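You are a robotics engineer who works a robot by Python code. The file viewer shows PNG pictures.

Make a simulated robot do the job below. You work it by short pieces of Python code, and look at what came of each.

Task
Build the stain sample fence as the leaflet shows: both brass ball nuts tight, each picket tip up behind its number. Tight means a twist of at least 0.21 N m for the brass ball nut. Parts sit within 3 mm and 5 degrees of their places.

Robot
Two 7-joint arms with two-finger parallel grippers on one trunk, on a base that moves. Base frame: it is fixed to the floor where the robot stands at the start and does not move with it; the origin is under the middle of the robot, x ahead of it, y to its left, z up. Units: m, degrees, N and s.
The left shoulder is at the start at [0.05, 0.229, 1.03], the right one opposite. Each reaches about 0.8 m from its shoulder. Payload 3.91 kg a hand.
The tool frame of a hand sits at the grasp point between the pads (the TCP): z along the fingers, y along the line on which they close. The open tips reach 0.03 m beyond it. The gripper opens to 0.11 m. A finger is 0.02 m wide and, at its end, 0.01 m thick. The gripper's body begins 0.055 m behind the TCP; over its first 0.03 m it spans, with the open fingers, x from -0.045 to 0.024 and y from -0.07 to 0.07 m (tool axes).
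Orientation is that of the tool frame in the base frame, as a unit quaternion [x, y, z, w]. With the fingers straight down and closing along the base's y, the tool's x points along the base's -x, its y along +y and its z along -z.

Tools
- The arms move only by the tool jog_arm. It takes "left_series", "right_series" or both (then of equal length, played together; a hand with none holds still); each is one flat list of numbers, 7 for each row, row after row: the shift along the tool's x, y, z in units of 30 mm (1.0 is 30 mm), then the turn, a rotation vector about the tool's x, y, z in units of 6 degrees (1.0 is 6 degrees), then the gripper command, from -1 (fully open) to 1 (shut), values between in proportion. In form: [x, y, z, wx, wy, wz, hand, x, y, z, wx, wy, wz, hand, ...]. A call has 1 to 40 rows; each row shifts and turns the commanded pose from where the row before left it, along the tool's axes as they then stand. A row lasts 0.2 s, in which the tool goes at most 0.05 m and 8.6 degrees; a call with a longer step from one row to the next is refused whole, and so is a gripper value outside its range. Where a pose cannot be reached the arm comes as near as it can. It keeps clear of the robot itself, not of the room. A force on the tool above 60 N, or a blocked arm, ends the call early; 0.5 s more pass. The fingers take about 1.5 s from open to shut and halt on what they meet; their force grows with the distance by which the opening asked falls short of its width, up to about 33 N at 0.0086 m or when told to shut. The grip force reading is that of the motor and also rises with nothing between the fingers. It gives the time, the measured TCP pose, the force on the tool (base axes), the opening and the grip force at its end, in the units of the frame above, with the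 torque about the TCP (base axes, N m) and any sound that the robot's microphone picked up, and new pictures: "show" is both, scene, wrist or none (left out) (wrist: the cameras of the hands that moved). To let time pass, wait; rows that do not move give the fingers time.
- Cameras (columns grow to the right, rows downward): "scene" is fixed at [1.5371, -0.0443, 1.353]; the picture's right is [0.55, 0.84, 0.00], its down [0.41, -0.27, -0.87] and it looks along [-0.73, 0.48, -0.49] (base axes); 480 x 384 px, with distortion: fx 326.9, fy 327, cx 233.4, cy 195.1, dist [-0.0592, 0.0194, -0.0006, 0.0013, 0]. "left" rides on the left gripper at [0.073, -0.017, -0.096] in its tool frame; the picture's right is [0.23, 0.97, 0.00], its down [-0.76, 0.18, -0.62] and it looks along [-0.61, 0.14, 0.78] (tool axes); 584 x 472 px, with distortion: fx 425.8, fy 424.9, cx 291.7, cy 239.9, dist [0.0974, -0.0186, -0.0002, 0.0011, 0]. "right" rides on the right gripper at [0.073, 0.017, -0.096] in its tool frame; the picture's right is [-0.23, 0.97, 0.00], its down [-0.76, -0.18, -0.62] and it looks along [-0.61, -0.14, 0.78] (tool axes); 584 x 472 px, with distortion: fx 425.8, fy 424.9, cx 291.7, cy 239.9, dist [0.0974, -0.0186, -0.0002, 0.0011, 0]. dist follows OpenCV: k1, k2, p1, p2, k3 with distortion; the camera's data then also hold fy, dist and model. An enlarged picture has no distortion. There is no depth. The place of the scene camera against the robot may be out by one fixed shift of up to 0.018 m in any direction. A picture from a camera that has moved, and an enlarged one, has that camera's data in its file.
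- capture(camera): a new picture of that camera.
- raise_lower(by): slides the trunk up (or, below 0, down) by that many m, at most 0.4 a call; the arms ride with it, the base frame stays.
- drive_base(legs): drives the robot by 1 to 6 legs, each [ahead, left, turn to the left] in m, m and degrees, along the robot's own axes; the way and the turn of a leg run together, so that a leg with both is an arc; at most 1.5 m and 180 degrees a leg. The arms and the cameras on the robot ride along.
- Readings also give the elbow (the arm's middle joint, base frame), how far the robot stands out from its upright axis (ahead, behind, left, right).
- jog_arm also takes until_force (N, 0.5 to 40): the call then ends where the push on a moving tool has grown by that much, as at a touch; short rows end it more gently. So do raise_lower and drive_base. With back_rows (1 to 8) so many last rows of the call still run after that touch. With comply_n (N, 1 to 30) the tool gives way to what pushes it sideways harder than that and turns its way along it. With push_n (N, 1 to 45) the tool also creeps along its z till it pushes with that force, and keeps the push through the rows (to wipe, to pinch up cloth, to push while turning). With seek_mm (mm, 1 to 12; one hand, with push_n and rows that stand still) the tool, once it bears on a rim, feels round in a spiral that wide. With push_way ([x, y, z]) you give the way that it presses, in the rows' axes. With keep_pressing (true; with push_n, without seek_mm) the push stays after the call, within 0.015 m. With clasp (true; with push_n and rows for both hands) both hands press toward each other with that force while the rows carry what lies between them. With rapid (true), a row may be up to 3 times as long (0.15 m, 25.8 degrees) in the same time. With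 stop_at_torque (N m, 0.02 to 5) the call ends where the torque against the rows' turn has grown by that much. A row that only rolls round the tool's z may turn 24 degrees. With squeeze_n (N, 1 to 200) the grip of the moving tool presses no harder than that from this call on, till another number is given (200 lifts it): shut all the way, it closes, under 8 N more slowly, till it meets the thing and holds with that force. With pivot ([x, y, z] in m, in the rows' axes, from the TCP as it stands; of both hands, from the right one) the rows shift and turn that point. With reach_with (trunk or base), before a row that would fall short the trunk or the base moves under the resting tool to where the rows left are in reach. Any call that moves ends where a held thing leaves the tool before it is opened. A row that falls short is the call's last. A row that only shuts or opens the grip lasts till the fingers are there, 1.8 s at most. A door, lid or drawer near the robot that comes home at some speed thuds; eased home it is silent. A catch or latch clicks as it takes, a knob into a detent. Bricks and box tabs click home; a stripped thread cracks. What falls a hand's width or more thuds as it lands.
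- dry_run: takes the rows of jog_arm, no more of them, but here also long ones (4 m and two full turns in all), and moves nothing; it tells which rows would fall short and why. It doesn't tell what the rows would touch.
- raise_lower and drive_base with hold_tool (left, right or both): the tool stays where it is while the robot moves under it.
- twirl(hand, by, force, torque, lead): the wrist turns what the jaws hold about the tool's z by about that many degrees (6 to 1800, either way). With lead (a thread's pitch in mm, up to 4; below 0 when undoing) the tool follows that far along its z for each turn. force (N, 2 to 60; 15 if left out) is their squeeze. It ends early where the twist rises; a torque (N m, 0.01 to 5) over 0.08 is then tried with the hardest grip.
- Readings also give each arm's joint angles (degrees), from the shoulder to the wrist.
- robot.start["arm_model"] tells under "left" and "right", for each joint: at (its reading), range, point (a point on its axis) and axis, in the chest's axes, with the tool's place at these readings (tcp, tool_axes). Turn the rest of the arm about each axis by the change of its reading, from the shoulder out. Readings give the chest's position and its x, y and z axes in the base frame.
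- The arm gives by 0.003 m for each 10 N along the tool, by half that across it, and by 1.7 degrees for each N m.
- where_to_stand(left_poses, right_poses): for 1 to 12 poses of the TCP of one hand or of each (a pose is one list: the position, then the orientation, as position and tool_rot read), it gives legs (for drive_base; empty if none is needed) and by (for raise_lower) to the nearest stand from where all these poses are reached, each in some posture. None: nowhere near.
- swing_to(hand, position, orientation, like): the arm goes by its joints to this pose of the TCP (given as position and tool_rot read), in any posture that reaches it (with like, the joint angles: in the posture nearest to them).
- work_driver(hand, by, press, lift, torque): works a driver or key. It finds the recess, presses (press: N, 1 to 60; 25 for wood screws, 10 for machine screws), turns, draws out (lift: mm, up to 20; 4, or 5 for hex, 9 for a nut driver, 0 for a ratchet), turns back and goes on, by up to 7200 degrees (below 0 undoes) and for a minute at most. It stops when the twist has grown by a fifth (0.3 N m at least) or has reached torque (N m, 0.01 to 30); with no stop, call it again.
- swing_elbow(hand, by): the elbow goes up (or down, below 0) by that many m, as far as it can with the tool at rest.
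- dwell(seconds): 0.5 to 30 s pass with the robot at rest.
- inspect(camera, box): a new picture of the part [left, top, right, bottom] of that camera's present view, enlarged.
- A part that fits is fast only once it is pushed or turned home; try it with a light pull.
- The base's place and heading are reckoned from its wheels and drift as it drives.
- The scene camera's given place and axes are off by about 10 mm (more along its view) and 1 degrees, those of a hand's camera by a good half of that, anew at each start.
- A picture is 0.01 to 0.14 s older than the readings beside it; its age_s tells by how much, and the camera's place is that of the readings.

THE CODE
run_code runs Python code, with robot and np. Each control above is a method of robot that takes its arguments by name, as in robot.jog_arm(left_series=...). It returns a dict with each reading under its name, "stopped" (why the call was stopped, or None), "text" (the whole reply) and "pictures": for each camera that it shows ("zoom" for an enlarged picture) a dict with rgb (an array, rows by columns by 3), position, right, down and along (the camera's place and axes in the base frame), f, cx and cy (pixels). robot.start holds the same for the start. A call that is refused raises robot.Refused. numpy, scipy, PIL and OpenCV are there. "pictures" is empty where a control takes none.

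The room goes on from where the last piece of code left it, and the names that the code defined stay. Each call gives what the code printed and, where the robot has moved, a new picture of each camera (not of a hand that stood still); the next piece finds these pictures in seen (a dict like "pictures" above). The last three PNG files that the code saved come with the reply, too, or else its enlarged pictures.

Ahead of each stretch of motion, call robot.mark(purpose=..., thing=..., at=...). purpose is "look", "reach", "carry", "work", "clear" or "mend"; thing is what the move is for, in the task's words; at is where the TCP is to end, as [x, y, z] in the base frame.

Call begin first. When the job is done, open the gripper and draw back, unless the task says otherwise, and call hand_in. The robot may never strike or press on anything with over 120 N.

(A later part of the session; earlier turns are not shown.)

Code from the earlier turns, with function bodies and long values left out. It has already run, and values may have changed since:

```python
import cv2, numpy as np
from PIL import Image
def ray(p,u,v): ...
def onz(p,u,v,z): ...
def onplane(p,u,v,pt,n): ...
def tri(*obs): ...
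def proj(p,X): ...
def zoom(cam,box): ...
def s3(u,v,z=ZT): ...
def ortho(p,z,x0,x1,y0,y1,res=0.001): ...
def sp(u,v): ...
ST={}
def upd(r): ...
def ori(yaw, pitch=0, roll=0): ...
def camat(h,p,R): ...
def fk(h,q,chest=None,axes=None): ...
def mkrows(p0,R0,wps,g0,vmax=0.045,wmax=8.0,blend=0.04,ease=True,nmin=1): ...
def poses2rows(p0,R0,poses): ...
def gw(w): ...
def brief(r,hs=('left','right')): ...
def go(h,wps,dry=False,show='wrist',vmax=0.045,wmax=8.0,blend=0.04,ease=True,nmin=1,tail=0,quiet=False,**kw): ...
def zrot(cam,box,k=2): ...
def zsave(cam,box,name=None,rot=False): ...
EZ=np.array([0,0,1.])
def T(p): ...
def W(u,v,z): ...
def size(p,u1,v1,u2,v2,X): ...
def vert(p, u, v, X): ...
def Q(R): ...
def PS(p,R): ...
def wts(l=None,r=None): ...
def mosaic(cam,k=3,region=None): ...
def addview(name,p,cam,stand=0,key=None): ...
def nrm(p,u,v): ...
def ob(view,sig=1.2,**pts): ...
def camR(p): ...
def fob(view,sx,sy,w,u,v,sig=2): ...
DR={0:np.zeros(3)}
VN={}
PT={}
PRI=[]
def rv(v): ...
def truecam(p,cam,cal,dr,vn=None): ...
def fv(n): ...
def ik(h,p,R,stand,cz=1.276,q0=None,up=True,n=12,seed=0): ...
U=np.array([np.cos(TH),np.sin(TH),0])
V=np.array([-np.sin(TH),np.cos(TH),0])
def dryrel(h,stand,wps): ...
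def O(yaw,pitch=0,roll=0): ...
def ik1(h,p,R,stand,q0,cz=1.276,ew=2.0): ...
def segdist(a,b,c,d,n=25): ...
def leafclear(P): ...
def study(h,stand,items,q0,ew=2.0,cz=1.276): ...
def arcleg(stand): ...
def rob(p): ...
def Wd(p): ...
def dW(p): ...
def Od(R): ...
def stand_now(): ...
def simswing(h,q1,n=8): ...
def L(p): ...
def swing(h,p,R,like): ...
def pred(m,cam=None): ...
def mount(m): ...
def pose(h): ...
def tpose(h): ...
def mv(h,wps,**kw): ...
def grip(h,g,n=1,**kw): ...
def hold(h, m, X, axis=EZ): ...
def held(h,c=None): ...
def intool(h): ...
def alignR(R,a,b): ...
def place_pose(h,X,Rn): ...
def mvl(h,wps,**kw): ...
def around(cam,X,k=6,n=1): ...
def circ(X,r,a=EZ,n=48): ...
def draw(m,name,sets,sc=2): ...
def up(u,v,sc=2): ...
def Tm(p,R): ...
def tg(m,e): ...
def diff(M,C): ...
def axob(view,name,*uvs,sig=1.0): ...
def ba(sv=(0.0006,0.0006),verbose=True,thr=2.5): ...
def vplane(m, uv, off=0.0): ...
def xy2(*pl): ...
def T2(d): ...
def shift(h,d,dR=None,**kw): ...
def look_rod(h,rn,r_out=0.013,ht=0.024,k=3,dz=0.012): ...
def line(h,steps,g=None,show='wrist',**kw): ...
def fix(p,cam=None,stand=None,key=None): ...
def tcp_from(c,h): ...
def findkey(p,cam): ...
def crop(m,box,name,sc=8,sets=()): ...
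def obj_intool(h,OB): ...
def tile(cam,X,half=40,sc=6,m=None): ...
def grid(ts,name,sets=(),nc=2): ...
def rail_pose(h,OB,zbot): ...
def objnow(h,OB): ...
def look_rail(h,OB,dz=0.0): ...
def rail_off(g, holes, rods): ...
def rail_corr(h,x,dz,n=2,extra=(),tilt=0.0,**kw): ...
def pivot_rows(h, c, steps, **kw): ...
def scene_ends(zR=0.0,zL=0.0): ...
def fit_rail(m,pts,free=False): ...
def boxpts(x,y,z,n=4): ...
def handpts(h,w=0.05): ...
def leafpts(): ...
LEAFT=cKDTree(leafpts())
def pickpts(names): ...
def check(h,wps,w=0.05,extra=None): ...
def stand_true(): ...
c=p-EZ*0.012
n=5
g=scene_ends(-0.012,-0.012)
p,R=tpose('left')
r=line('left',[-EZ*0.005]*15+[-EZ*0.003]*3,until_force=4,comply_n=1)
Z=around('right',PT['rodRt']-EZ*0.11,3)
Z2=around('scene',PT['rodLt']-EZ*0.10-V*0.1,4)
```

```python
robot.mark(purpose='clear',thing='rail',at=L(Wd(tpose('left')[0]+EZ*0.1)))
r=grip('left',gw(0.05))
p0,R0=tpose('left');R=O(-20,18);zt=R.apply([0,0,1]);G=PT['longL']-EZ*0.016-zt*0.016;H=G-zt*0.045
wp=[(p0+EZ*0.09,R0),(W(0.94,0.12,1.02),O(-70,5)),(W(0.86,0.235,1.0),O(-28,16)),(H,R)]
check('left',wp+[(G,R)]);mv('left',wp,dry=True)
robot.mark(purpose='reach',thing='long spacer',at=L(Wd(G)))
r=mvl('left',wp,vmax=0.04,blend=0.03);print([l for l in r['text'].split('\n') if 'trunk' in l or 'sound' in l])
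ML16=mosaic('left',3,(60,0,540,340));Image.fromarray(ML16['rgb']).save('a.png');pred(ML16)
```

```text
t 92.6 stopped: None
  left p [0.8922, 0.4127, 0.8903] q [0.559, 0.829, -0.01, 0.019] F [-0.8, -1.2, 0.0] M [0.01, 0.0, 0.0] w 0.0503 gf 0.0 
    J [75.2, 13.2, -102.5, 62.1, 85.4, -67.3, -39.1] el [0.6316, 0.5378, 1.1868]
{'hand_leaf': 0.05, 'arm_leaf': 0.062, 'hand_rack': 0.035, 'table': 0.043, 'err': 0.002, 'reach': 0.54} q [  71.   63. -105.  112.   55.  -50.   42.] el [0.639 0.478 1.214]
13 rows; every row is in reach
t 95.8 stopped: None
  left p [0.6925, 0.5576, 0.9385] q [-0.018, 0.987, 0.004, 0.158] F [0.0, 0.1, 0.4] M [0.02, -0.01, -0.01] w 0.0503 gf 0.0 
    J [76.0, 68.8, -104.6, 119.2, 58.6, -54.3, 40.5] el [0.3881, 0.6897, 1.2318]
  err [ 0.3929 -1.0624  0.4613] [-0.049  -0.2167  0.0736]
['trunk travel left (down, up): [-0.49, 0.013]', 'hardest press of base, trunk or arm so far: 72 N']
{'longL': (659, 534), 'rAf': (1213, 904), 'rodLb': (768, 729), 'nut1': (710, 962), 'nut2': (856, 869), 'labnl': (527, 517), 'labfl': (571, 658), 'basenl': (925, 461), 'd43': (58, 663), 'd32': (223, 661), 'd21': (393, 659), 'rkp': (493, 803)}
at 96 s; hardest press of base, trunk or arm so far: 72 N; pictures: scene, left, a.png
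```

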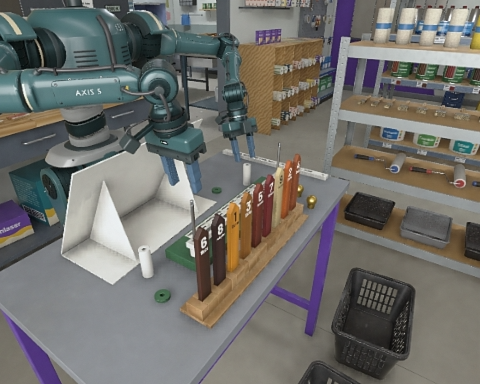

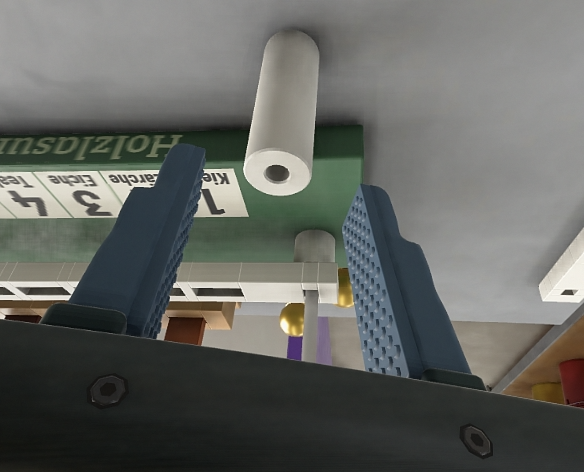

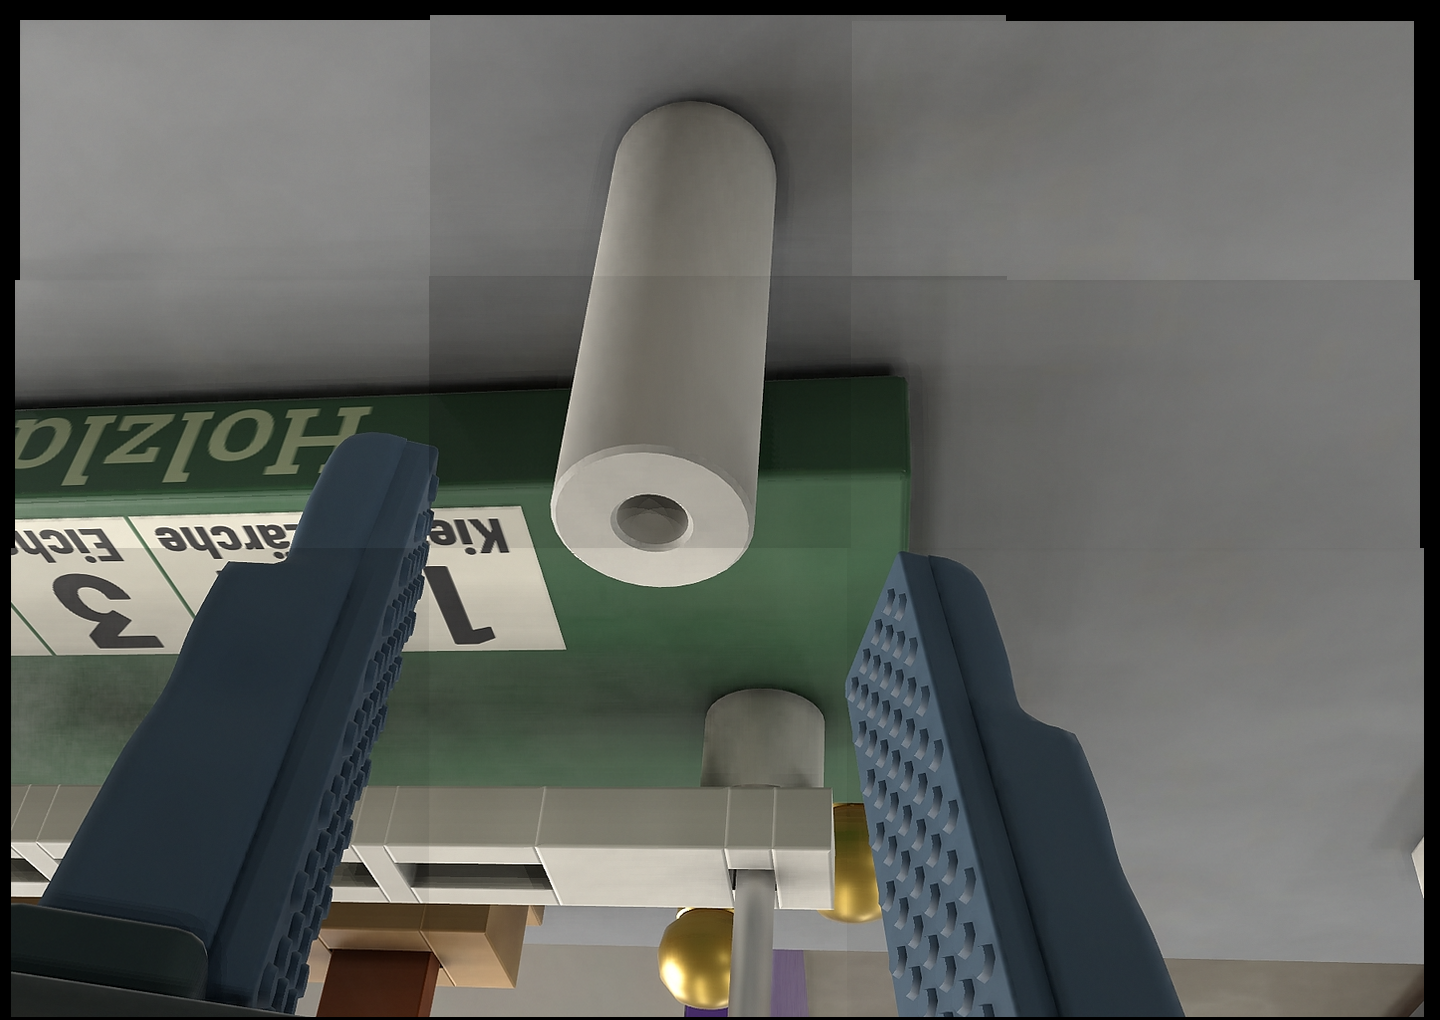

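```python
addview('ML16',ML16,'left',3,'l16');ob('ML16',longL=(652,522),labnl=(522,506),labfl=(566,649),d43=(55,654))
sd=ba(sv=(0.001,0.0006),verbose=False);print(VN['l16']*1000,DR[3]*1000)
G=PT['longL']-EZ*0.016-zt*0.016
r=mvl('left',[(G,R)],vmax=0.02)
ML17=mosaic('left',3,(100,0,500,360));Image.fromarray(ML17['rgb']).save('a.png');pred(ML17)
```

```text
[ 0.2846  0.8169  1.3209  0.0008 -0.1815  0.095 ] [-3.0916  4.6136  6.1323]
t 97.0 stopped: None
  left p [0.7072, 0.5574, 0.8937] q [-0.016, 0.988, 0.002, 0.154] F [-0.6, -0.9, 0.5] M [0.05, -0.03, 0.04] w 0.0503 gf 0.0 
    J [70.9, 63.0, -105.4, 111.5, 55.1, -50.0, 41.8] el [0.4136, 0.6822, 1.2128]
  err [ 1.3426 -0.2075 -0.368 ] [ 0.1182  0.3001 -0.0244]
{'longL': (524, 763), 'rAf': (1151, 1037), 'rodLb': (656, 881), 'nut2': (753, 1010), 'labnl': (370, 666), 'labfl': (427, 810), 'basenl': (846, 607), 'd32': (25, 810), 'd21': (222, 809), 'rkp': (347, 930)}
at 97 s; hardest press of base, trunk or arm so far: 72 N; pictures: scene, left, a.png
```

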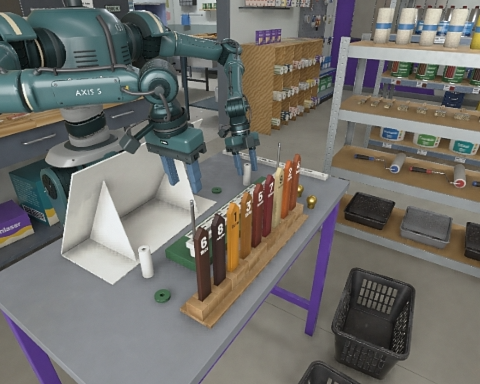

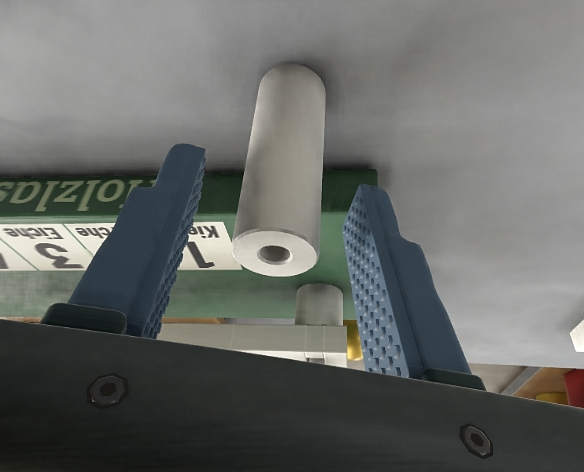

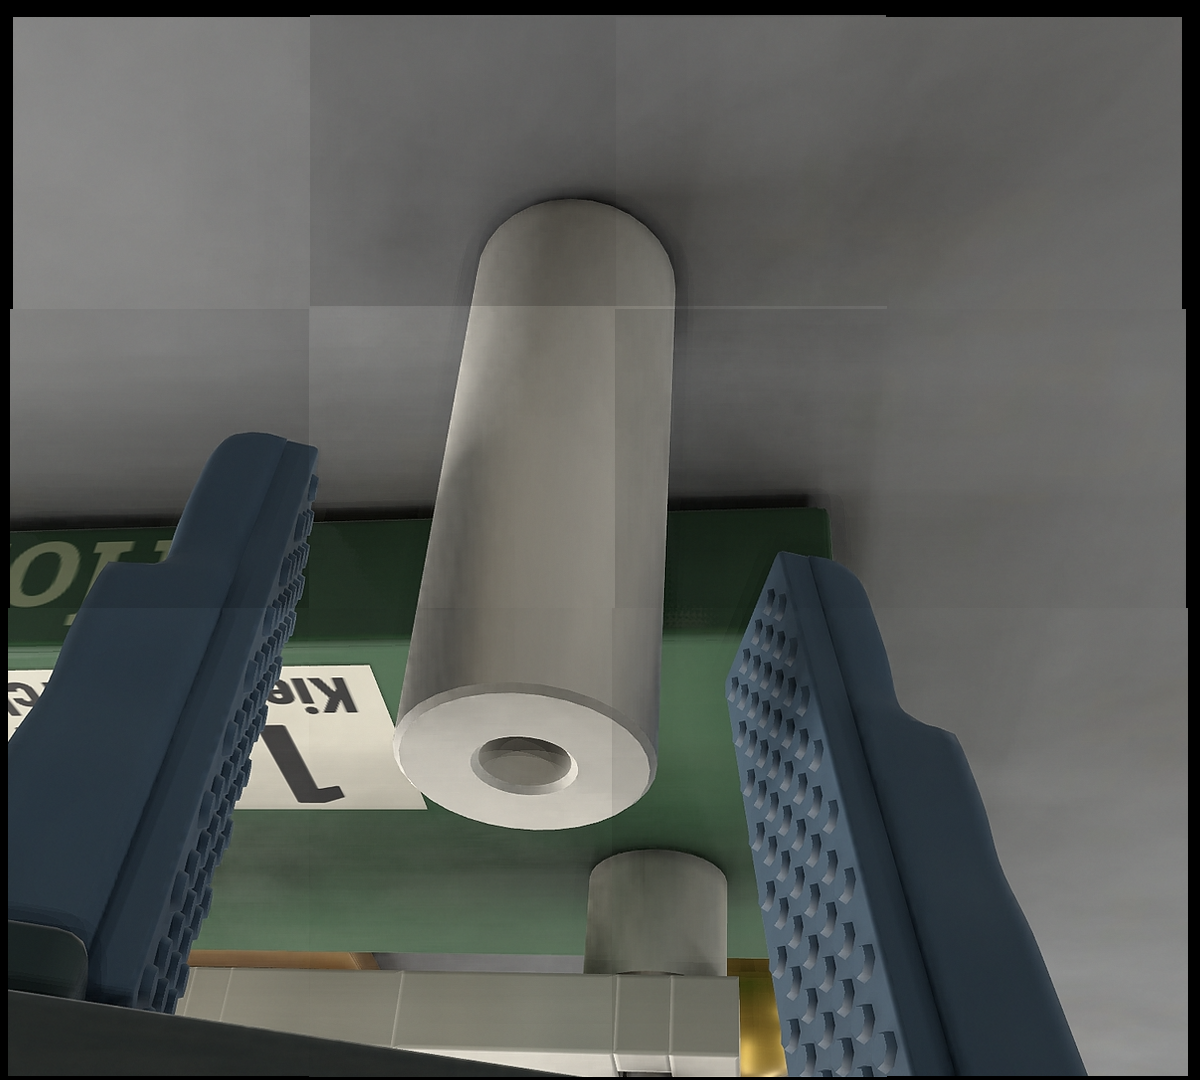

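```python
addview('ML17',ML17,'left',3,'l17');ob('ML17',sig=1.5,longL=(525,765),labnl=(369,665),labfl=(427,809))
sd=ba(sv=(0.001,0.0006),verbose=False);print(VN['l17']*1000)
r=grip('left',1.0,squeeze_n=28)
ML18=mosaic('left',3,(180,40,400,310));f=fix(ML18)
draw(ML18,'a.png',[(circ(PT['longL'],.0052,n=12),(255,0,0)),(circ(PT['longL']-EZ*.0735,.013,n=24),(255,0,0))],sc=1)
```

```text
[ 0.2641 -0.0039 -0.2047  0.0374 -0.0728  0.0556]
t 98.2 stopped: None
  left p [0.7073, 0.5574, 0.8936] q [-0.016, 0.988, 0.002, 0.154] F [0.0, 0.5, 0.8] M [-0.02, 0.03, -0.01] w 0.0252 gf 25.9 
    J [70.9, 63.0, -105.3, 111.5, 55.1, -49.9, 41.8] el [0.4136, 0.6822, 1.2128]
at 98 s; hardest press of base, trunk or arm so far: 72 N; pictures: scene, left, a.png
```

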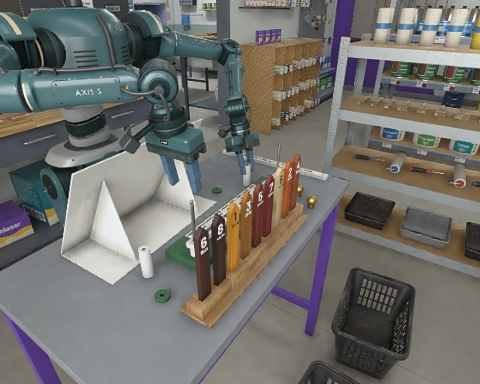

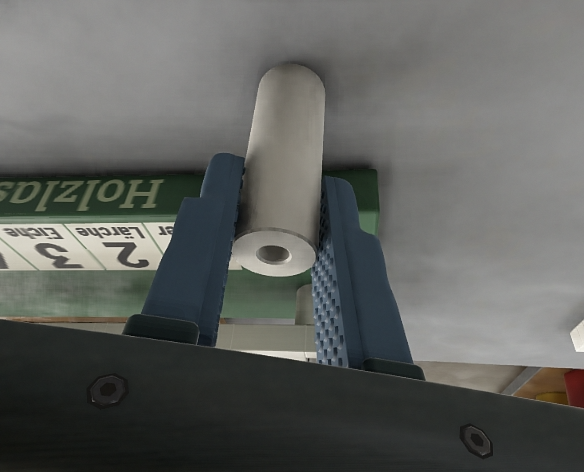

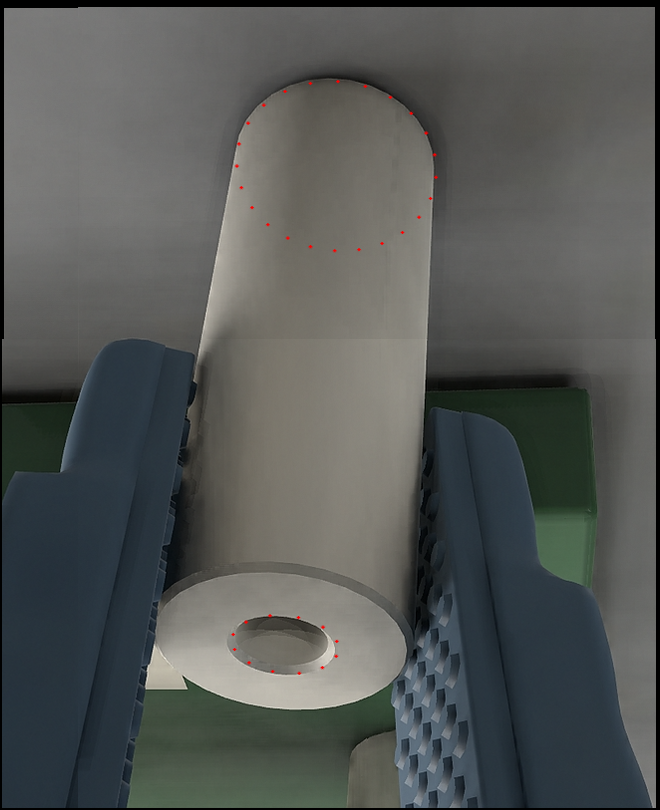

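```python
from scipy.ndimage import map_coordinates,gaussian_filter1d
def cyl_edges(m,X,r,z0,z1,rng=0.004,axis=EZ):
    f=fix(m);d=X-f['position'];n=np.array([d[1],-d[0],0]);n/=np.linalg.norm(n);n*=np.sign(n@f['right'])
    ds=np.arange(-rng-0.001,rng+0.001,0.00005);zs=np.linspace(z0,z1,25);im=m['rgb'].astype(np.float32);G_=[]
    for sgn in(-1,1):
        P=X[None,None]+zs[:,None,None]*axis+(ds[None,:,None]+sgn*r)*n
        uv=proj(f,P.reshape(-1,3));val=np.stack([map_coordinates(im[...,c],[uv[:,1],uv[:,0]],order=1,mode='nearest') for c in range(3)],-1).reshape(len(zs),len(ds),3)
        px=np.linalg.norm(d)/m['f']/0.00005
        gr=np.linalg.norm(gaussian_filter1d(val,max(1.0,0.5*px),axis=1,order=1),axis=2)*px;G_.append(np.sqrt(gr).mean(0)**2)
    from scipy.ndimage import maximum_filter1d
    sc=np.sqrt(maximum_filter1d(G_[0],9))+np.sqrt(maximum_filter1d(G_[1],9));i=int(np.argmax(gaussian_filter1d(sc,2)));out=[]
    for g_ in G_:
        a=max(0,i-10);j=a+int(np.argmax(g_[a:i+11]));out.append((ds[j],g_[j]))
    return n,out
def align(h,rn,r_out=0.013,ht=0.075,zp=(0.002,0.02),zr=(-0.045,-0.02),k=4,third=False,use=(0,0),zps=None):
    X,a=held(h);Bt=X-a*ht;Rd=PT[rn];print('model',((T(Bt)-T(Rd))*1000).round(2),'tilt',np.degrees(T2(a)).round(2))
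    mid=Rd+EZ*(Bt[2]-Rd[2]-0.015)/2;vs=[around(h,mid,k),around('scene',mid,6)];N=[];b=[];ts=[]
    for i,m in enumerate(vs):
        n,er=cyl_edges(m,Rd,0.004,*zr);n2,ep=cyl_edges(m,Bt,r_out,*(zps if (i==1 and zps) else zp),axis=a)
        dr=(er[0][0]+er[1][0])/2;dp=(ep[0][0]+ep[1][0])/2 if use[i]==0 else ep[use[i]>0][0]
        off=n@(Bt-Rd)+dp-dr;N.append(T2(n));b.append(off)
        print('  ',m['cam'],'rod',[(round(x*1000,2),int(y)) for x,y in er],'part',[(round(x*1000,2),int(y)) for x,y in ep],'lateral',round(off*1000,2),T2(n).round(2))
        sets=[(np.array([Rd+n*(er[j][0]+s*0.004)+EZ*z for j,s in enumerate((-1,1)) for z in np.linspace(*zr,4)]),(0,0,255)),(np.array([Bt+n*(ep[j][0]+s*r_out)+a*z for j,s in enumerate((-1,1)) for z in np.linspace(*zp,4)]),(255,0,0))]
        q=tile(m['cam'],mid,(234,78)[i],(2,6)[i],m);im=q['rgb'].copy();f=fix(q)
        for P,col in sets:
            for u,v in proj(f,P): cv2.circle(im,(int(round(u*16)),int(round(v*16))),36,col,-1,cv2.LINE_AA,4)
        q2=dict(q);q2['cx']+=936*i;ts.append((im,q2))
    Image.fromarray(np.hstack([t[0] for t in ts])).save('a.png')
    o=np.linalg.solve(np.array(N),np.array(b));print('offset u,v',(o*1000).round(2));return o[0]*U+o[1]*V,[t[1] for t in ts]
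X=onz(f,282,645,PT['longL'][2]);hold('left',ML18,X);print(intool('left'))
p0,R0=tpose('left');p,R=place_pose('left',PT['rodLt']+EZ*(0.075+0.005),O(-10,18))
wp=[(p0+EZ*0.12,R0),(p+EZ*0.03-U*0.05,O(-12,18)),(p+EZ*0.02,R),(p,R)]
check('left',wp,w=0.026)
robot.mark(purpose='carry',thing='long spacer',at=L(Wd(p-EZ*0.113)))
r=mvl('left',wp,blend=0.02,vmax=0.04)
o,ts=align('left','rodLt')
```

```text
(array([-0.0036,  0.0001, -0.0004]), array([-0.3045,  0.002 , -0.9525]))
{'hand_leaf': 0.099, 'arm_leaf': 0.139, 'hand_rack': 0.121, 'table': 0.051, 'err': 0.001, 'reach': 0.43} q [ 91.  55. -93.  98.  80. -72.  34.] el [0.687 0.453 1.271]
t 100.4 stopped: None
  left p [0.809, 0.6033, 1.0732] q [-0.1, 0.983, 0.015, 0.154] F [0.1, -0.8, -0.5] M [-0.04, 0.0, 0.0] w 0.0252 gf 25.8 
    J [90.4, 55.6, -93.8, 98.5, 79.8, -71.7, 34.1] el [0.4638, 0.6766, 1.271]
  err [-1.8771 -0.1067 -0.8066] [-0.003  -0.1737 -0.4234]
model [-1.58  0.49  4.2 ] tilt [-0.16  0.07]
   left rod [(np.float64(0.65), 10), (np.float64(0.6), 15)] part [(np.float64(-0.1), 96), (np.float64(0.1), 26)] lateral -0.2 [0.04 1.  ]
   scene rod [(np.float64(-0.1), 27), (np.float64(-0.2), 38)] part [(np.float64(0.65), 44), (np.float64(0.5), 54)] lateral -0.5 [0.91 0.42]
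offset u,v [-0.46 -0.18]
at 100 s; hardest press of base, trunk or arm so far: 72 N; pictures: scene, left, a.png
```

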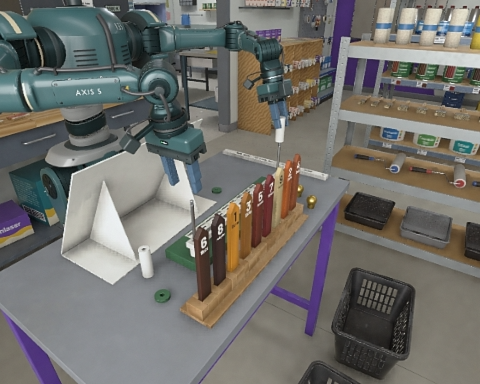

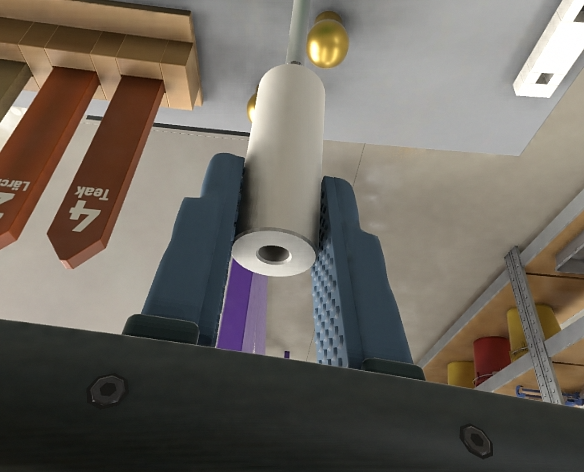

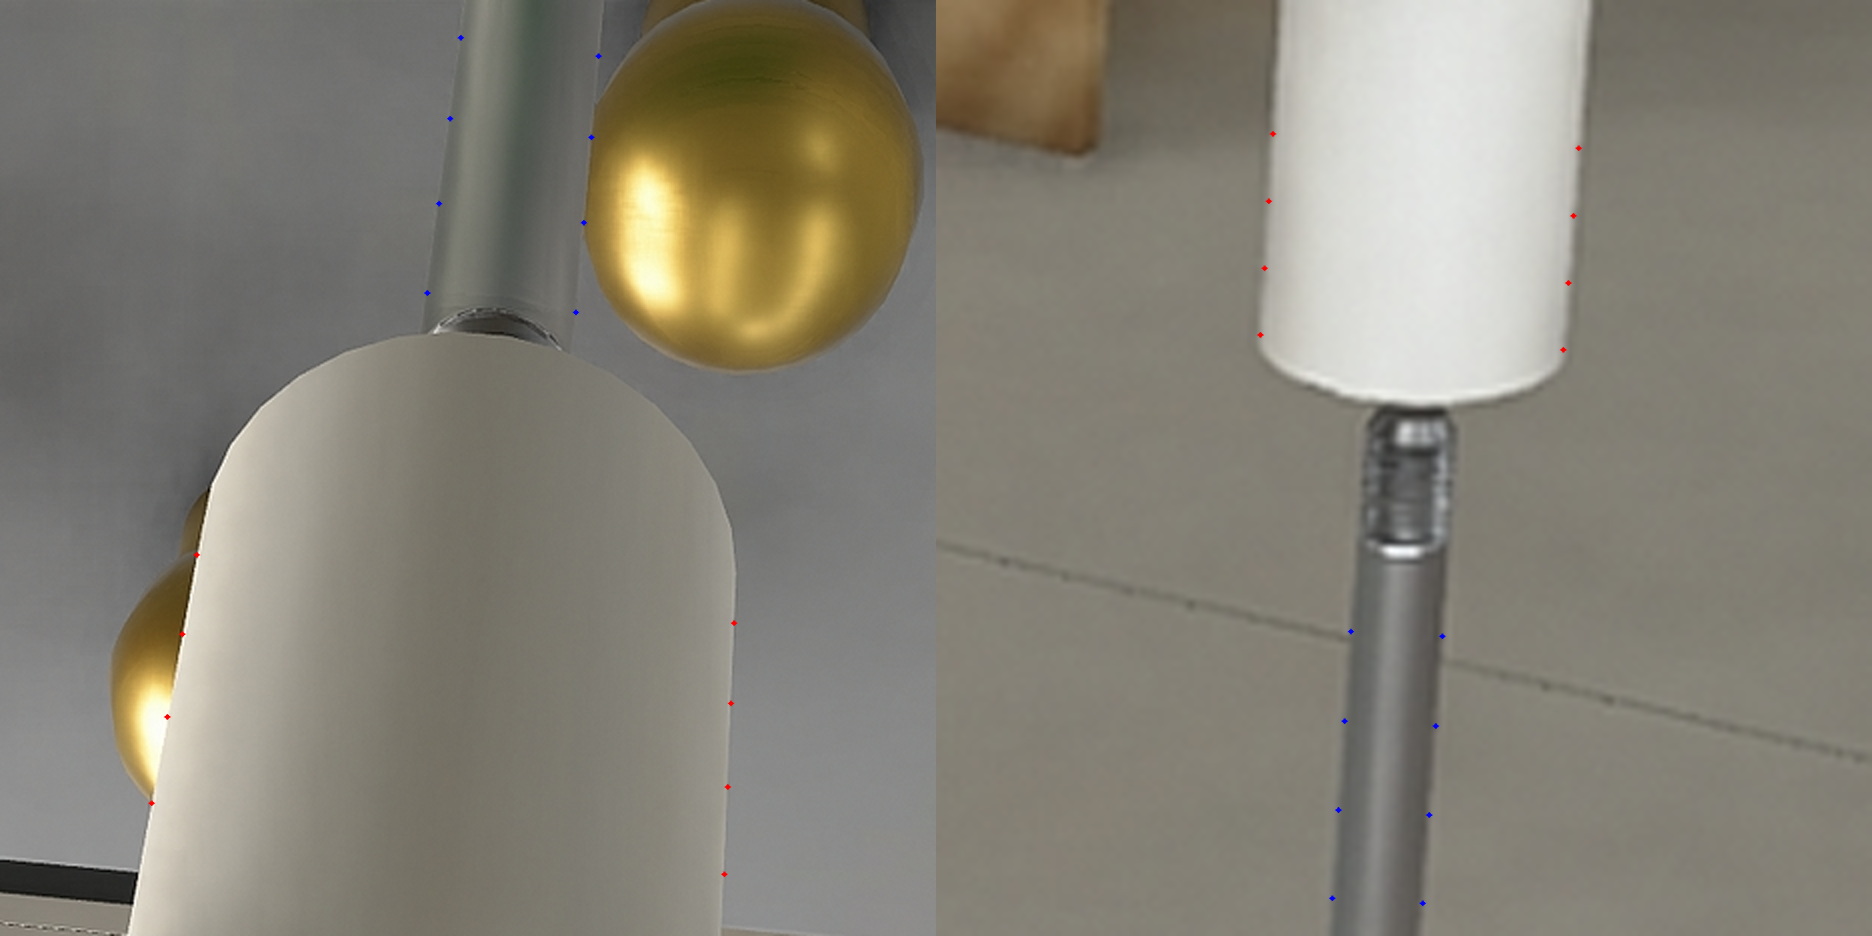

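```python
r=line('left',[-o-EZ*0.003,-EZ*0.005,-EZ*0.005],until_force=4,show='none')
o,ts=align('left','rodLt',zr=(-0.055,-0.033))
```

```text
t 101.4 stopped: None
  left p [0.8095, 0.6054, 1.0612] q [-0.1, 0.983, 0.015, 0.152] F [0.2, 0.0, -0.6] M [0.01, 0.03, 0.0] w 0.0252 gf 25.3 
    J [89.0, 55.4, -94.2, 98.0, 78.8, -70.3, 34.2] el [0.466, 0.6808, 1.2673]
  moved [  0.9   0.2 -13. ] asked [  0.5   0.2 -13. ] at [0.9769 0.2554 1.0603]
model [-0.89  0.73 -8.85] tilt [0.03 0.03]
   left rod [(np.float64(0.2), 8), (np.float64(0.2), 16)] part [(np.float64(-0.1), 149), (np.float64(0.05), 36)] lateral 0.46 [0.04 1.  ]
   scene rod [(np.float64(-0.05), 19), (np.float64(-0.2), 32)] part [(np.float64(0.6), 43), (np.float64(0.45), 55)] lateral 0.15 [0.91 0.42]
offset u,v [-0.05  0.46]
at 101 s; hardest press of base, trunk or arm so far: 72 N; pictures: scene, left, a.png
```

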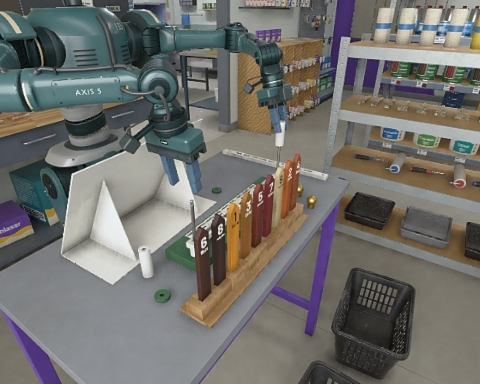

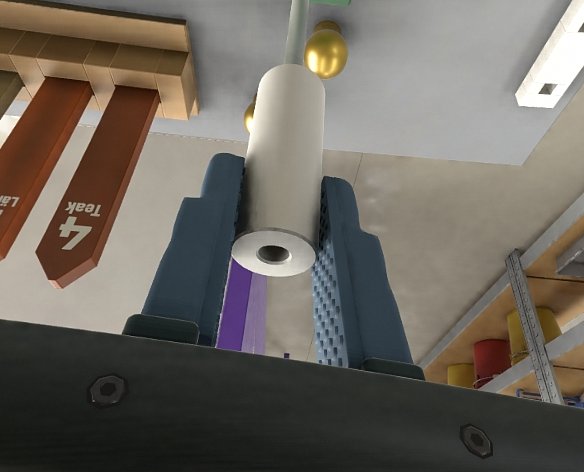

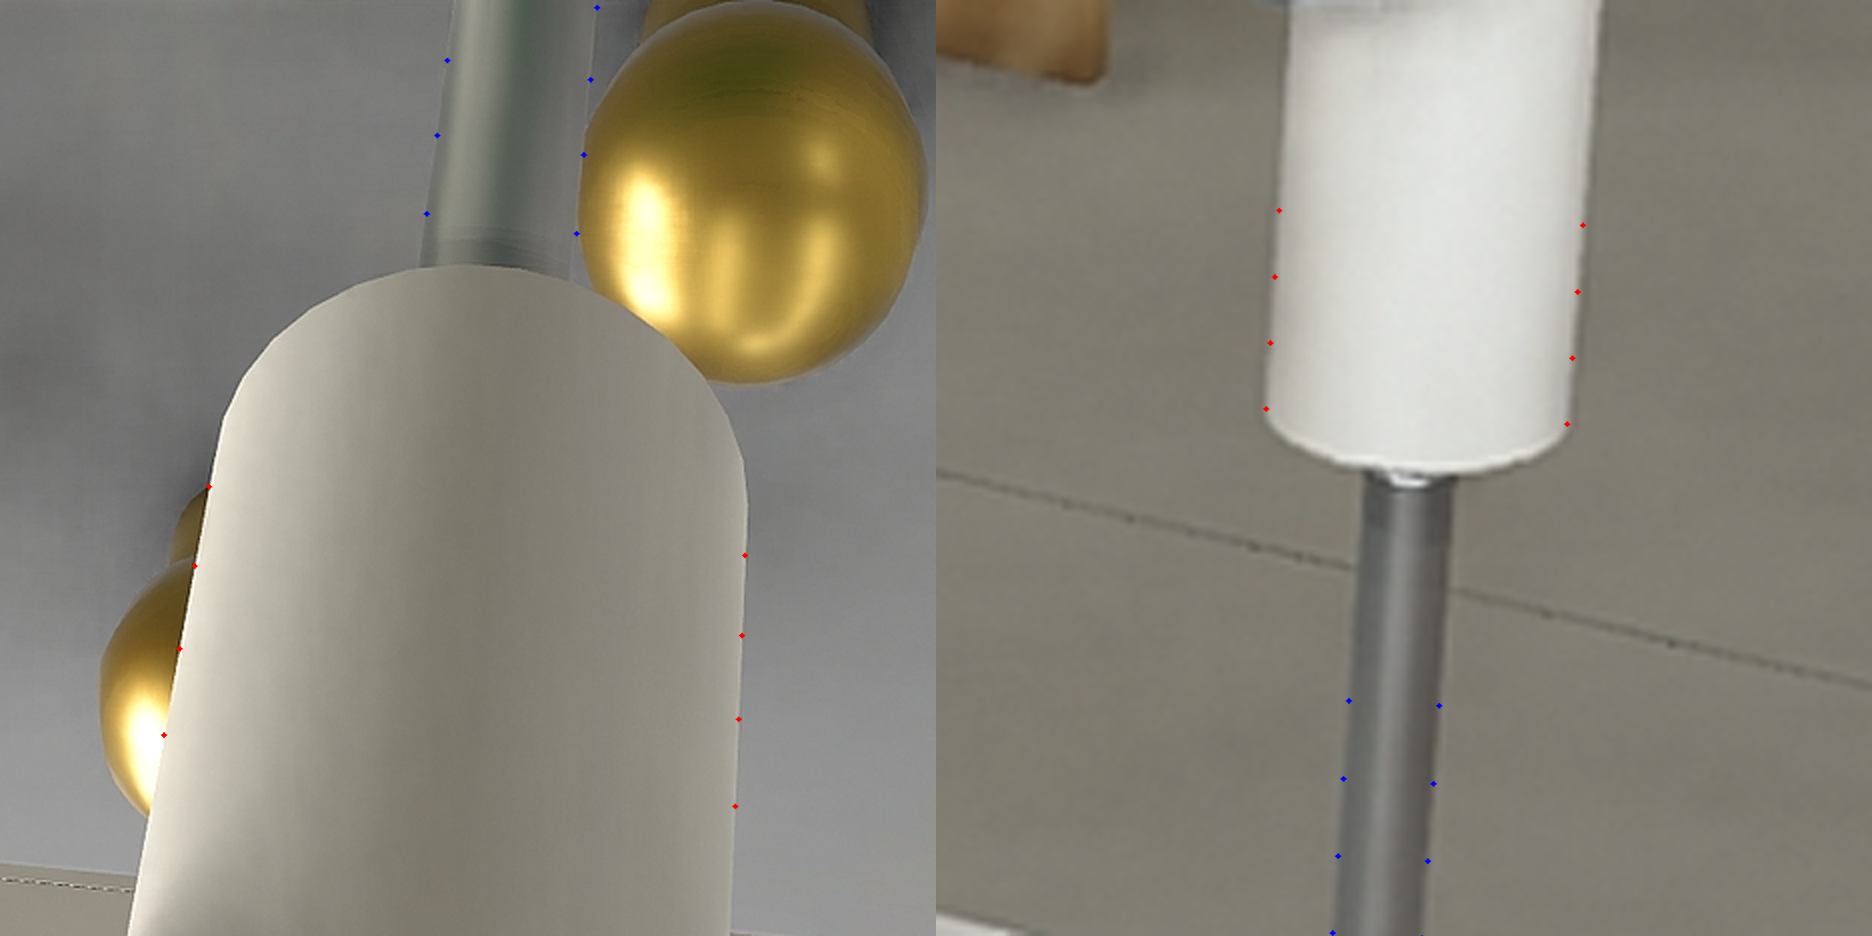

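```python
r=line('left',[-o*1.3,-EZ*0.001,-EZ*0.002,-EZ*0.003]+[-EZ*0.005]*18+[-EZ*0.002]*3,until_force=5,comply_n=2)
```

```text
t 107.2 stopped: stopped in row 25 (left hand): the force on the tool changed by as much as was asked; the commanded pose now lies on the row's line, as far along as the tool got
  left p [0.8109, 0.6047, 0.9612] q [-0.104, 0.982, 0.016, 0.154] F [-0.7, -0.8, -0.5] M [-0.01, -0.04, 0.01] w 0.0252 gf 25.9 
    J [77.7, 52.4, -96.6, 93.1, 70.5, -59.5, 36.5] el [0.4769, 0.6733, 1.2287]
  moved [ -0.1  -0.2 -99.3] asked [   0.1   -0.6 -102. ] at [0.9769 0.2553 0.961 ]
at 107 s; hardest press of base, trunk or arm so far: 72 N; pictures: scene, left
```

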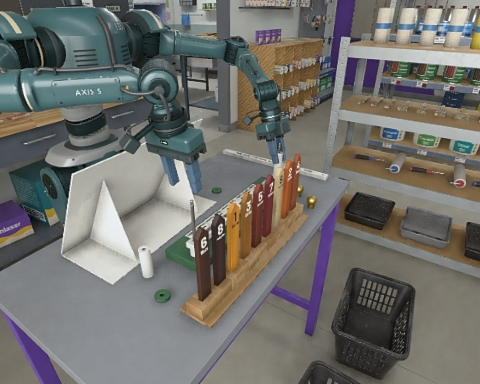

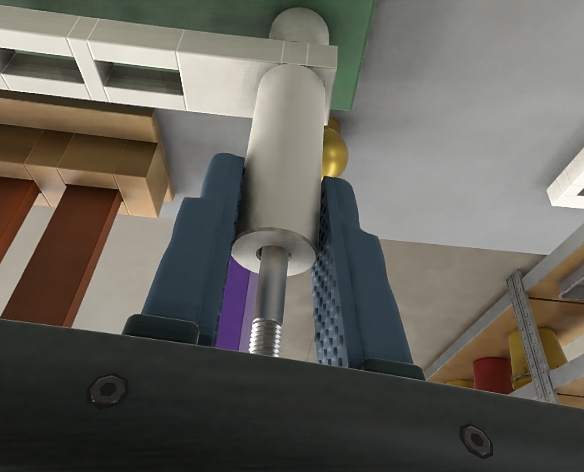

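```python
robot.mark(purpose='clear',thing='long spacer',at=L(Wd(tpose('left')[0]+EZ*0.04-U*0.04)))
r=grip('left',gw(0.05))
rb=(PT['rBn']+PT['rBf'])/2;dB=T(PT['rBf']-PT['rBn']);yawB=np.degrees(np.arctan2(dB[1],dB[0]));print(T(rb),yawB)
p0,R0=tpose('left');zt=R0.apply([0,0,1]);GB=rb.copy();GB[2]=0.853
robot.mark(purpose='reach',thing='second rail',at=L(Wd(GB)))
wp=[(p0-zt*0.04-U*0.03+EZ*0.005,R0),(GB+EZ*0.13-V*0.07+U*0.02,O(-3,7)),(GB+EZ*0.05,O(yawB))]
r=mvl('left',wp,blend=0.02,vmax=0.04)
R=O(118,27);zt=R.apply([0,0,1]);G=PT['longR']-EZ*0.016-zt*0.016;H=G-zt*0.05
st,cz=stand_true()
for ew in(1.0,1.5,2.0):
    e,qR,P=ik1('right',H,R,st,np.array(ST['right_joint angles']),cz,ew=ew);print(e,qR,T(P[3]),leafclear(P))
e,qR,P=ik1('right',H,R,st,np.array(ST['right_joint angles']),cz,ew=1.2)
q0=np.array(ST['right_joint angles']);hp=handpts('right')
for a in np.linspace(0,1,7):
    P,TR=fk('right',q0+a*(qR-q0));P=np.array([dW(x) for x in P]);Hh=P[7]+hp@TR.T;print(T(P[7]).round(3),LEAFT.query(Hh)[0].min().round(3),np.round(leafclear(P),3),np.linalg.norm(Hh-PT['rodRt'],axis=1).min().round(3))
```

```text
t 107.9 stopped: None
  left p [0.8108, 0.6047, 0.9611] q [-0.104, 0.982, 0.016, 0.154] F [-0.5, -0.6, -1.4] M [0.0, 0.0, -0.01] w 0.05 gf 0.1 
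    J [77.7, 52.4, -96.6, 93.1, 70.5, -59.5, 36.5] el [0.4769, 0.6733, 1.2287]
[0.8647 0.4421 0.8357] -0.4229016048704452
t 110.1 stopped: None
  left p [0.6355, 0.7345, 0.902] q [-0.187, 0.982, 0.001, 0.002] F [-0.6, 0.3, -0.5] M [-0.01, 0.0, -0.02] w 0.05 gf 0.1 
    J [70.9, 71.4, -99.4, 86.2, 85.2, -62.1, 15.8] el [0.3715, 0.6893, 1.2325]
  err [-0.4812 -0.534  -0.8267] [-0.0882 -0.3154 -0.1044]
0.006334647439957082 [  80.2621   47.8175 -106.3072   73.1471  119.4646  -69.1322 -103.023 ] [ 0.7144 -0.4652  1.2319] (np.float64(0.10661056659916465), np.float64(0.12995211056385905))
0.015247267771394657 [  83.6605   47.0156 -112.1733   73.148   123.2977  -66.9869 -104.4322] [ 0.7189 -0.4625  1.2428] (np.float64(0.1088751692418259), np.float64(0.12995189515162464))
0.022579340301514955 [  87.5075   45.7445 -119.0231   73.1492  128.0902  -64.521  -106.373 ] [ 0.7244 -0.4582  1.2554] (np.float64(0.11147627943926011), np.float64(0.12995178166525012))
[ 0.98  -0.186  1.064] 0.089 [0.165 0.159] 0.05
[ 0.972 -0.201  1.04 ] 0.081 [0.154 0.151] 0.029
[ 0.964 -0.216  1.018] 0.072 [0.142 0.145] 0.028
[ 0.955 -0.232  0.997] 0.068 [0.13  0.141] 0.044
[ 0.946 -0.249  0.976] 0.064 [0.119 0.138] 0.063
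[ 0.937 -0.267  0.957] 0.06 [0.111 0.134] 0.078
[ 0.928 -0.286  0.939] 0.056 [0.107 0.13 ] 0.091
at 110 s; hardest press of base, trunk or arm so far: 72 N; pictures: scene, left
```

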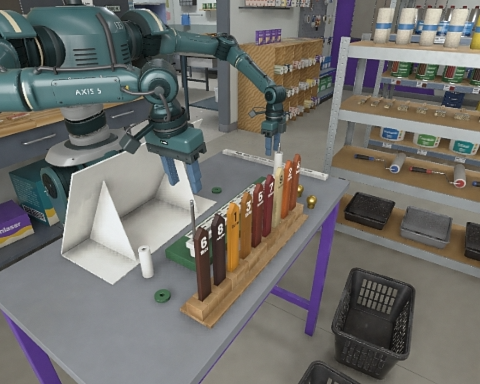

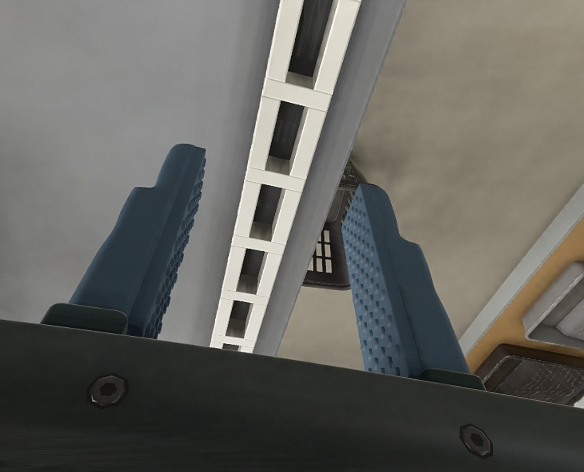

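```python
e,qR,P=ik1('right',H,R,st,np.array(ST['right_joint angles']),cz,ew=2.5);print(qR)
robot.mark(purpose='reach',thing='long spacer',at=L(Wd(G)))
r=swing('right',H,R,qR);print([l for l in r['text'].split('\n') if 'trunk' in l or 'sound' in l or 'chest p' in l])
MR15=mosaic('right',3,(0,0,584,340));Image.fromarray(MR15['rgb']).save('a.png');pred(MR15)
check('right',[(G,R)])
```

```text
[  88.0427   45.5338 -119.9986   73.1497  128.8045  -64.1736 -106.6776]
t 111.9 stopped: None
  right p [0.9674, 0.0838, 0.9385] q [0.914, -0.332, -0.219, -0.081] F [-0.5, -0.4, 0.1] M [-0.01, 0.01, 0.02] w 0.0505 gf 0.0 
    J [85.4, 47.2, -114.0, 73.8, 124.5, -66.6, -104.7] el [0.8412, -0.1602, 1.2443]
['trunk travel left (down, up): [-0.492, 0.011]', 'chest position: [0.42, 0.1495, 1.2713]', 'hardest press of base, trunk or arm so far: 72 N']
{'short1': (1103, 959), 'short2': (981, 926), 'washL': (828, 901), 'rAn': (975, 1003), 'rodLb': (433, 1019), 'nut1': (97, 1011), 'lfoot': (756, 847), 'lbl': (1186, 838), 'labnl': (587, 993), 'labfl': (492, 997), 'basenl': (587, 1016), 'rodRb': (388, 523), 'd98': (517, 701), 'd87': (512, 761), 'd76': (508, 813), 'd65': (504, 855), 'd54': (501, 892), 'd43': (498, 925), 'd32': (496, 952), 'd21': (494, 975), 'basefr': (138, 389), 'rkp': (244, 925), 'labfr': (522, 623), 'longR': (899, 447)}
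{'hand_leaf': 0.025, 'arm_leaf': 0.03, 'hand_rack': 0.069, 'table': 0.042, 'err': 0.0, 'reach': 0.515} q [  80.   44. -115.   73.  124.  -61. -105.] el [ 0.727 -0.45   1.223]
at 112 s; hardest press of base, trunk or arm so far: 72 N; pictures: scene, right, a.png
```

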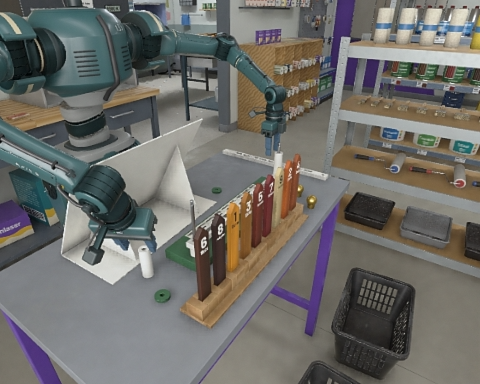

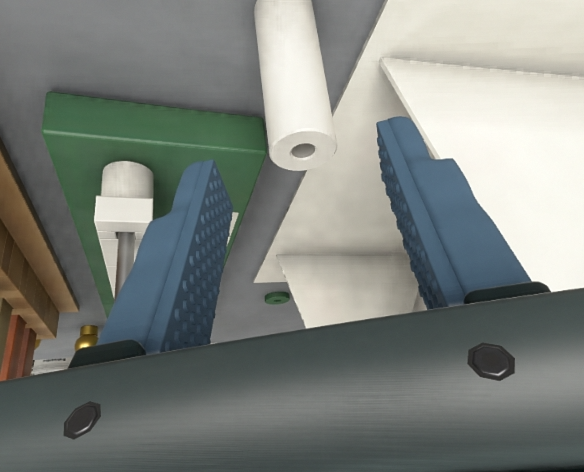

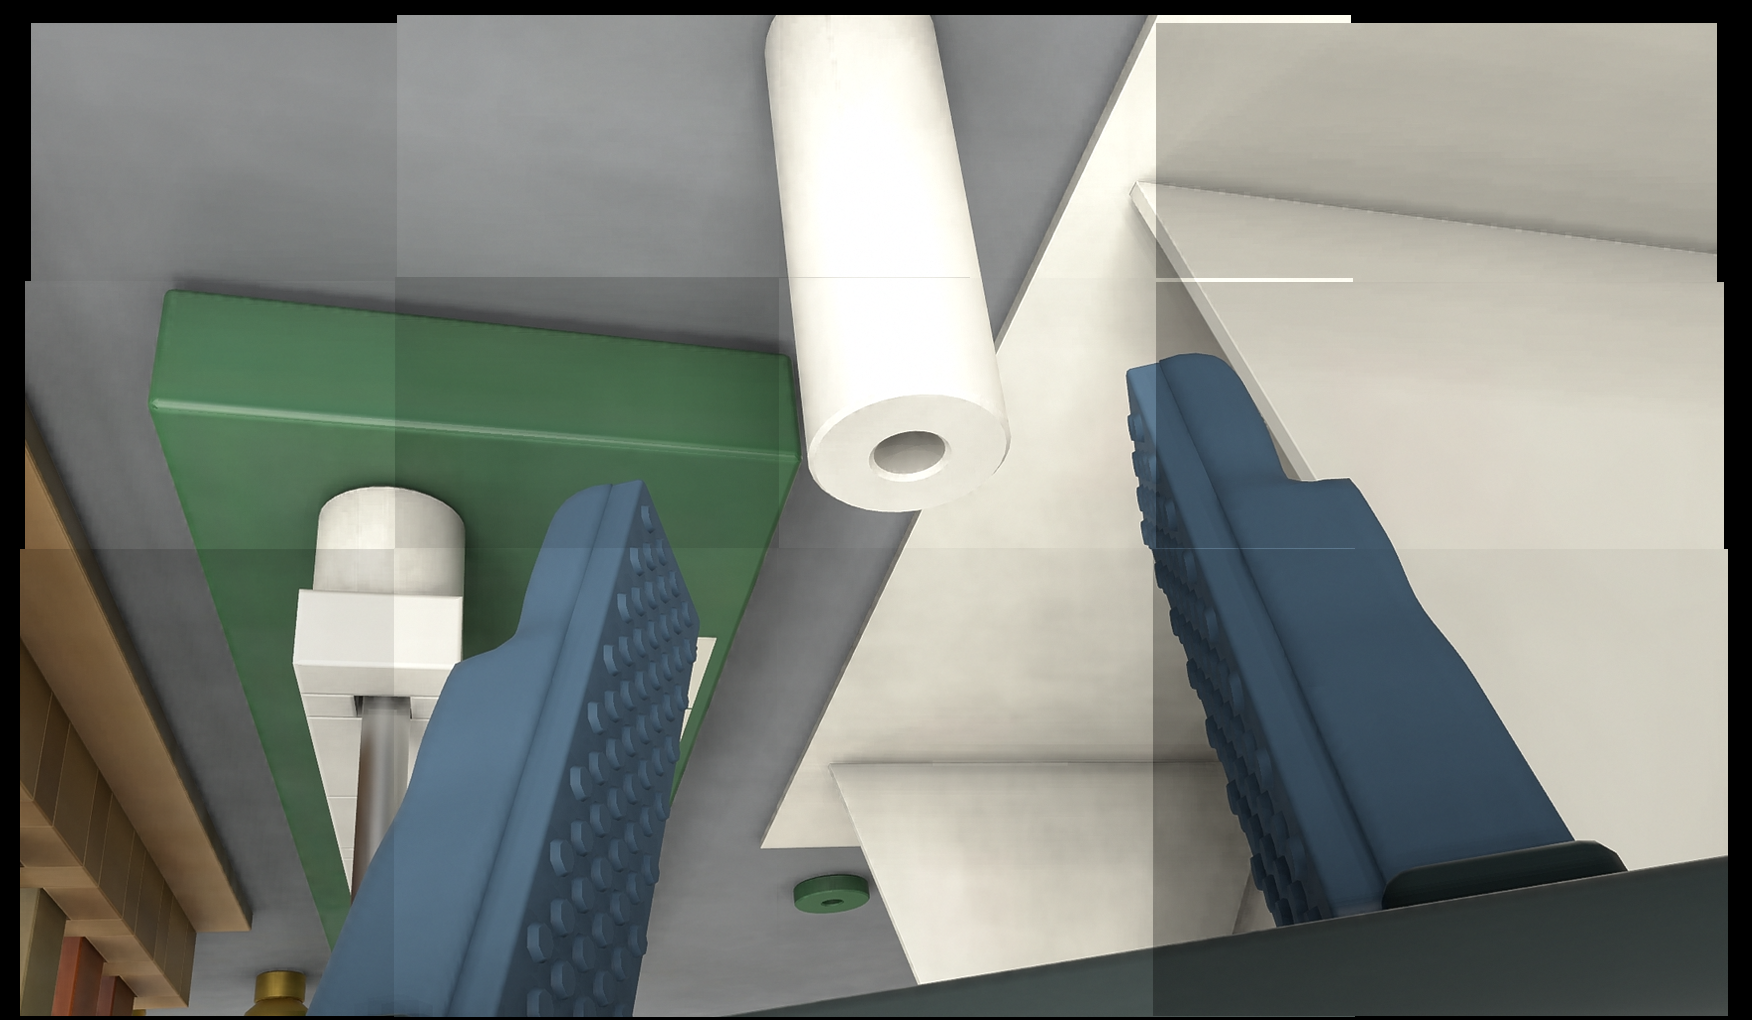

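```python
addview('MR15',MR15,'right',3,'r15');ob('MR15',longR=(908,456),lfoot=(761,848),washL=(832,902));ob('MR15',sig=2,rkp=(249,928));ob('MS',sig=1,longR=(199,746))
PRI.append(lambda P:np.array([P['longR'][2]-P['longL'][2]])/0.0002)
sd=ba(sv=(0.001,0.0006));print(VN['r15']*1000,T(PT['longR']),T(onz(fv('MR15'),1137,183,0.825)))
G=PT['longR']-EZ*0.016-zt*0.016
r=mvl('right',[(G,R)],vmax=0.018)
MR16=mosaic('right',3,(100,0,500,360));Image.fromarray(MR16['rgb']).save('a.png');pred(MR16)
```

```text
rms 0.55 cost 91.2 ax [0.2 0.2 0.  0.6 0.1]
left [ 2.7 -1.7 -1.9] [ 0.46  0.78 -0.61] | right [-2.8  2.5  3.9] [-0.6   0.    0.56] | scene [-7.8 -6.3 12.5] [-0.54  0.82  0.56] | fing [0.0095 0.029  0.0009] drift {0: [0.0, 0.0, 0.0], 1: [-0.9, 2.6, 1.7], 2: [-1.5, 4.5, 4.9], 3: [-2.6, 4.5, 6.5]}
VN {}
[ 1.1749  0.2387 -0.5834  0.012   0.021  -0.1449] [ 0.9139 -0.2592  0.8966] [ 0.8596 -0.2461  0.825 ]
t 113.3 stopped: None
  right p [0.9515, 0.0987, 0.8956] q [0.914, -0.332, -0.221, -0.076] F [-0.2, 0.1, 0.2] M [-0.02, 0.01, -0.01] w 0.0505 gf 0.0 
    J [79.6, 44.1, -113.4, 72.4, 122.9, -62.1, -104.1] el [0.8449, -0.1459, 1.2183]
  err [ 0.7131 -0.2111  0.1276] [-0.217   0.205   0.0537]
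{'short1': (820, 1041), 'short2': (693, 1019), 'washL': (530, 995), 'rAn': (684, 1075), 'lfoot': (453, 950), 'lbl': (911, 926), 'rodRb': (15, 701), 'd98': (180, 855), 'd87': (178, 907), 'd76': (177, 951), 'd65': (176, 986), 'd54': (175, 1017), 'd43': (174, 1043), 'd32': (173, 1065), 'labfr': (181, 786), 'longR': (624, 711)}
at 113 s; hardest press of base, trunk or arm so far: 72 N; pictures: scene, right, a.png
```

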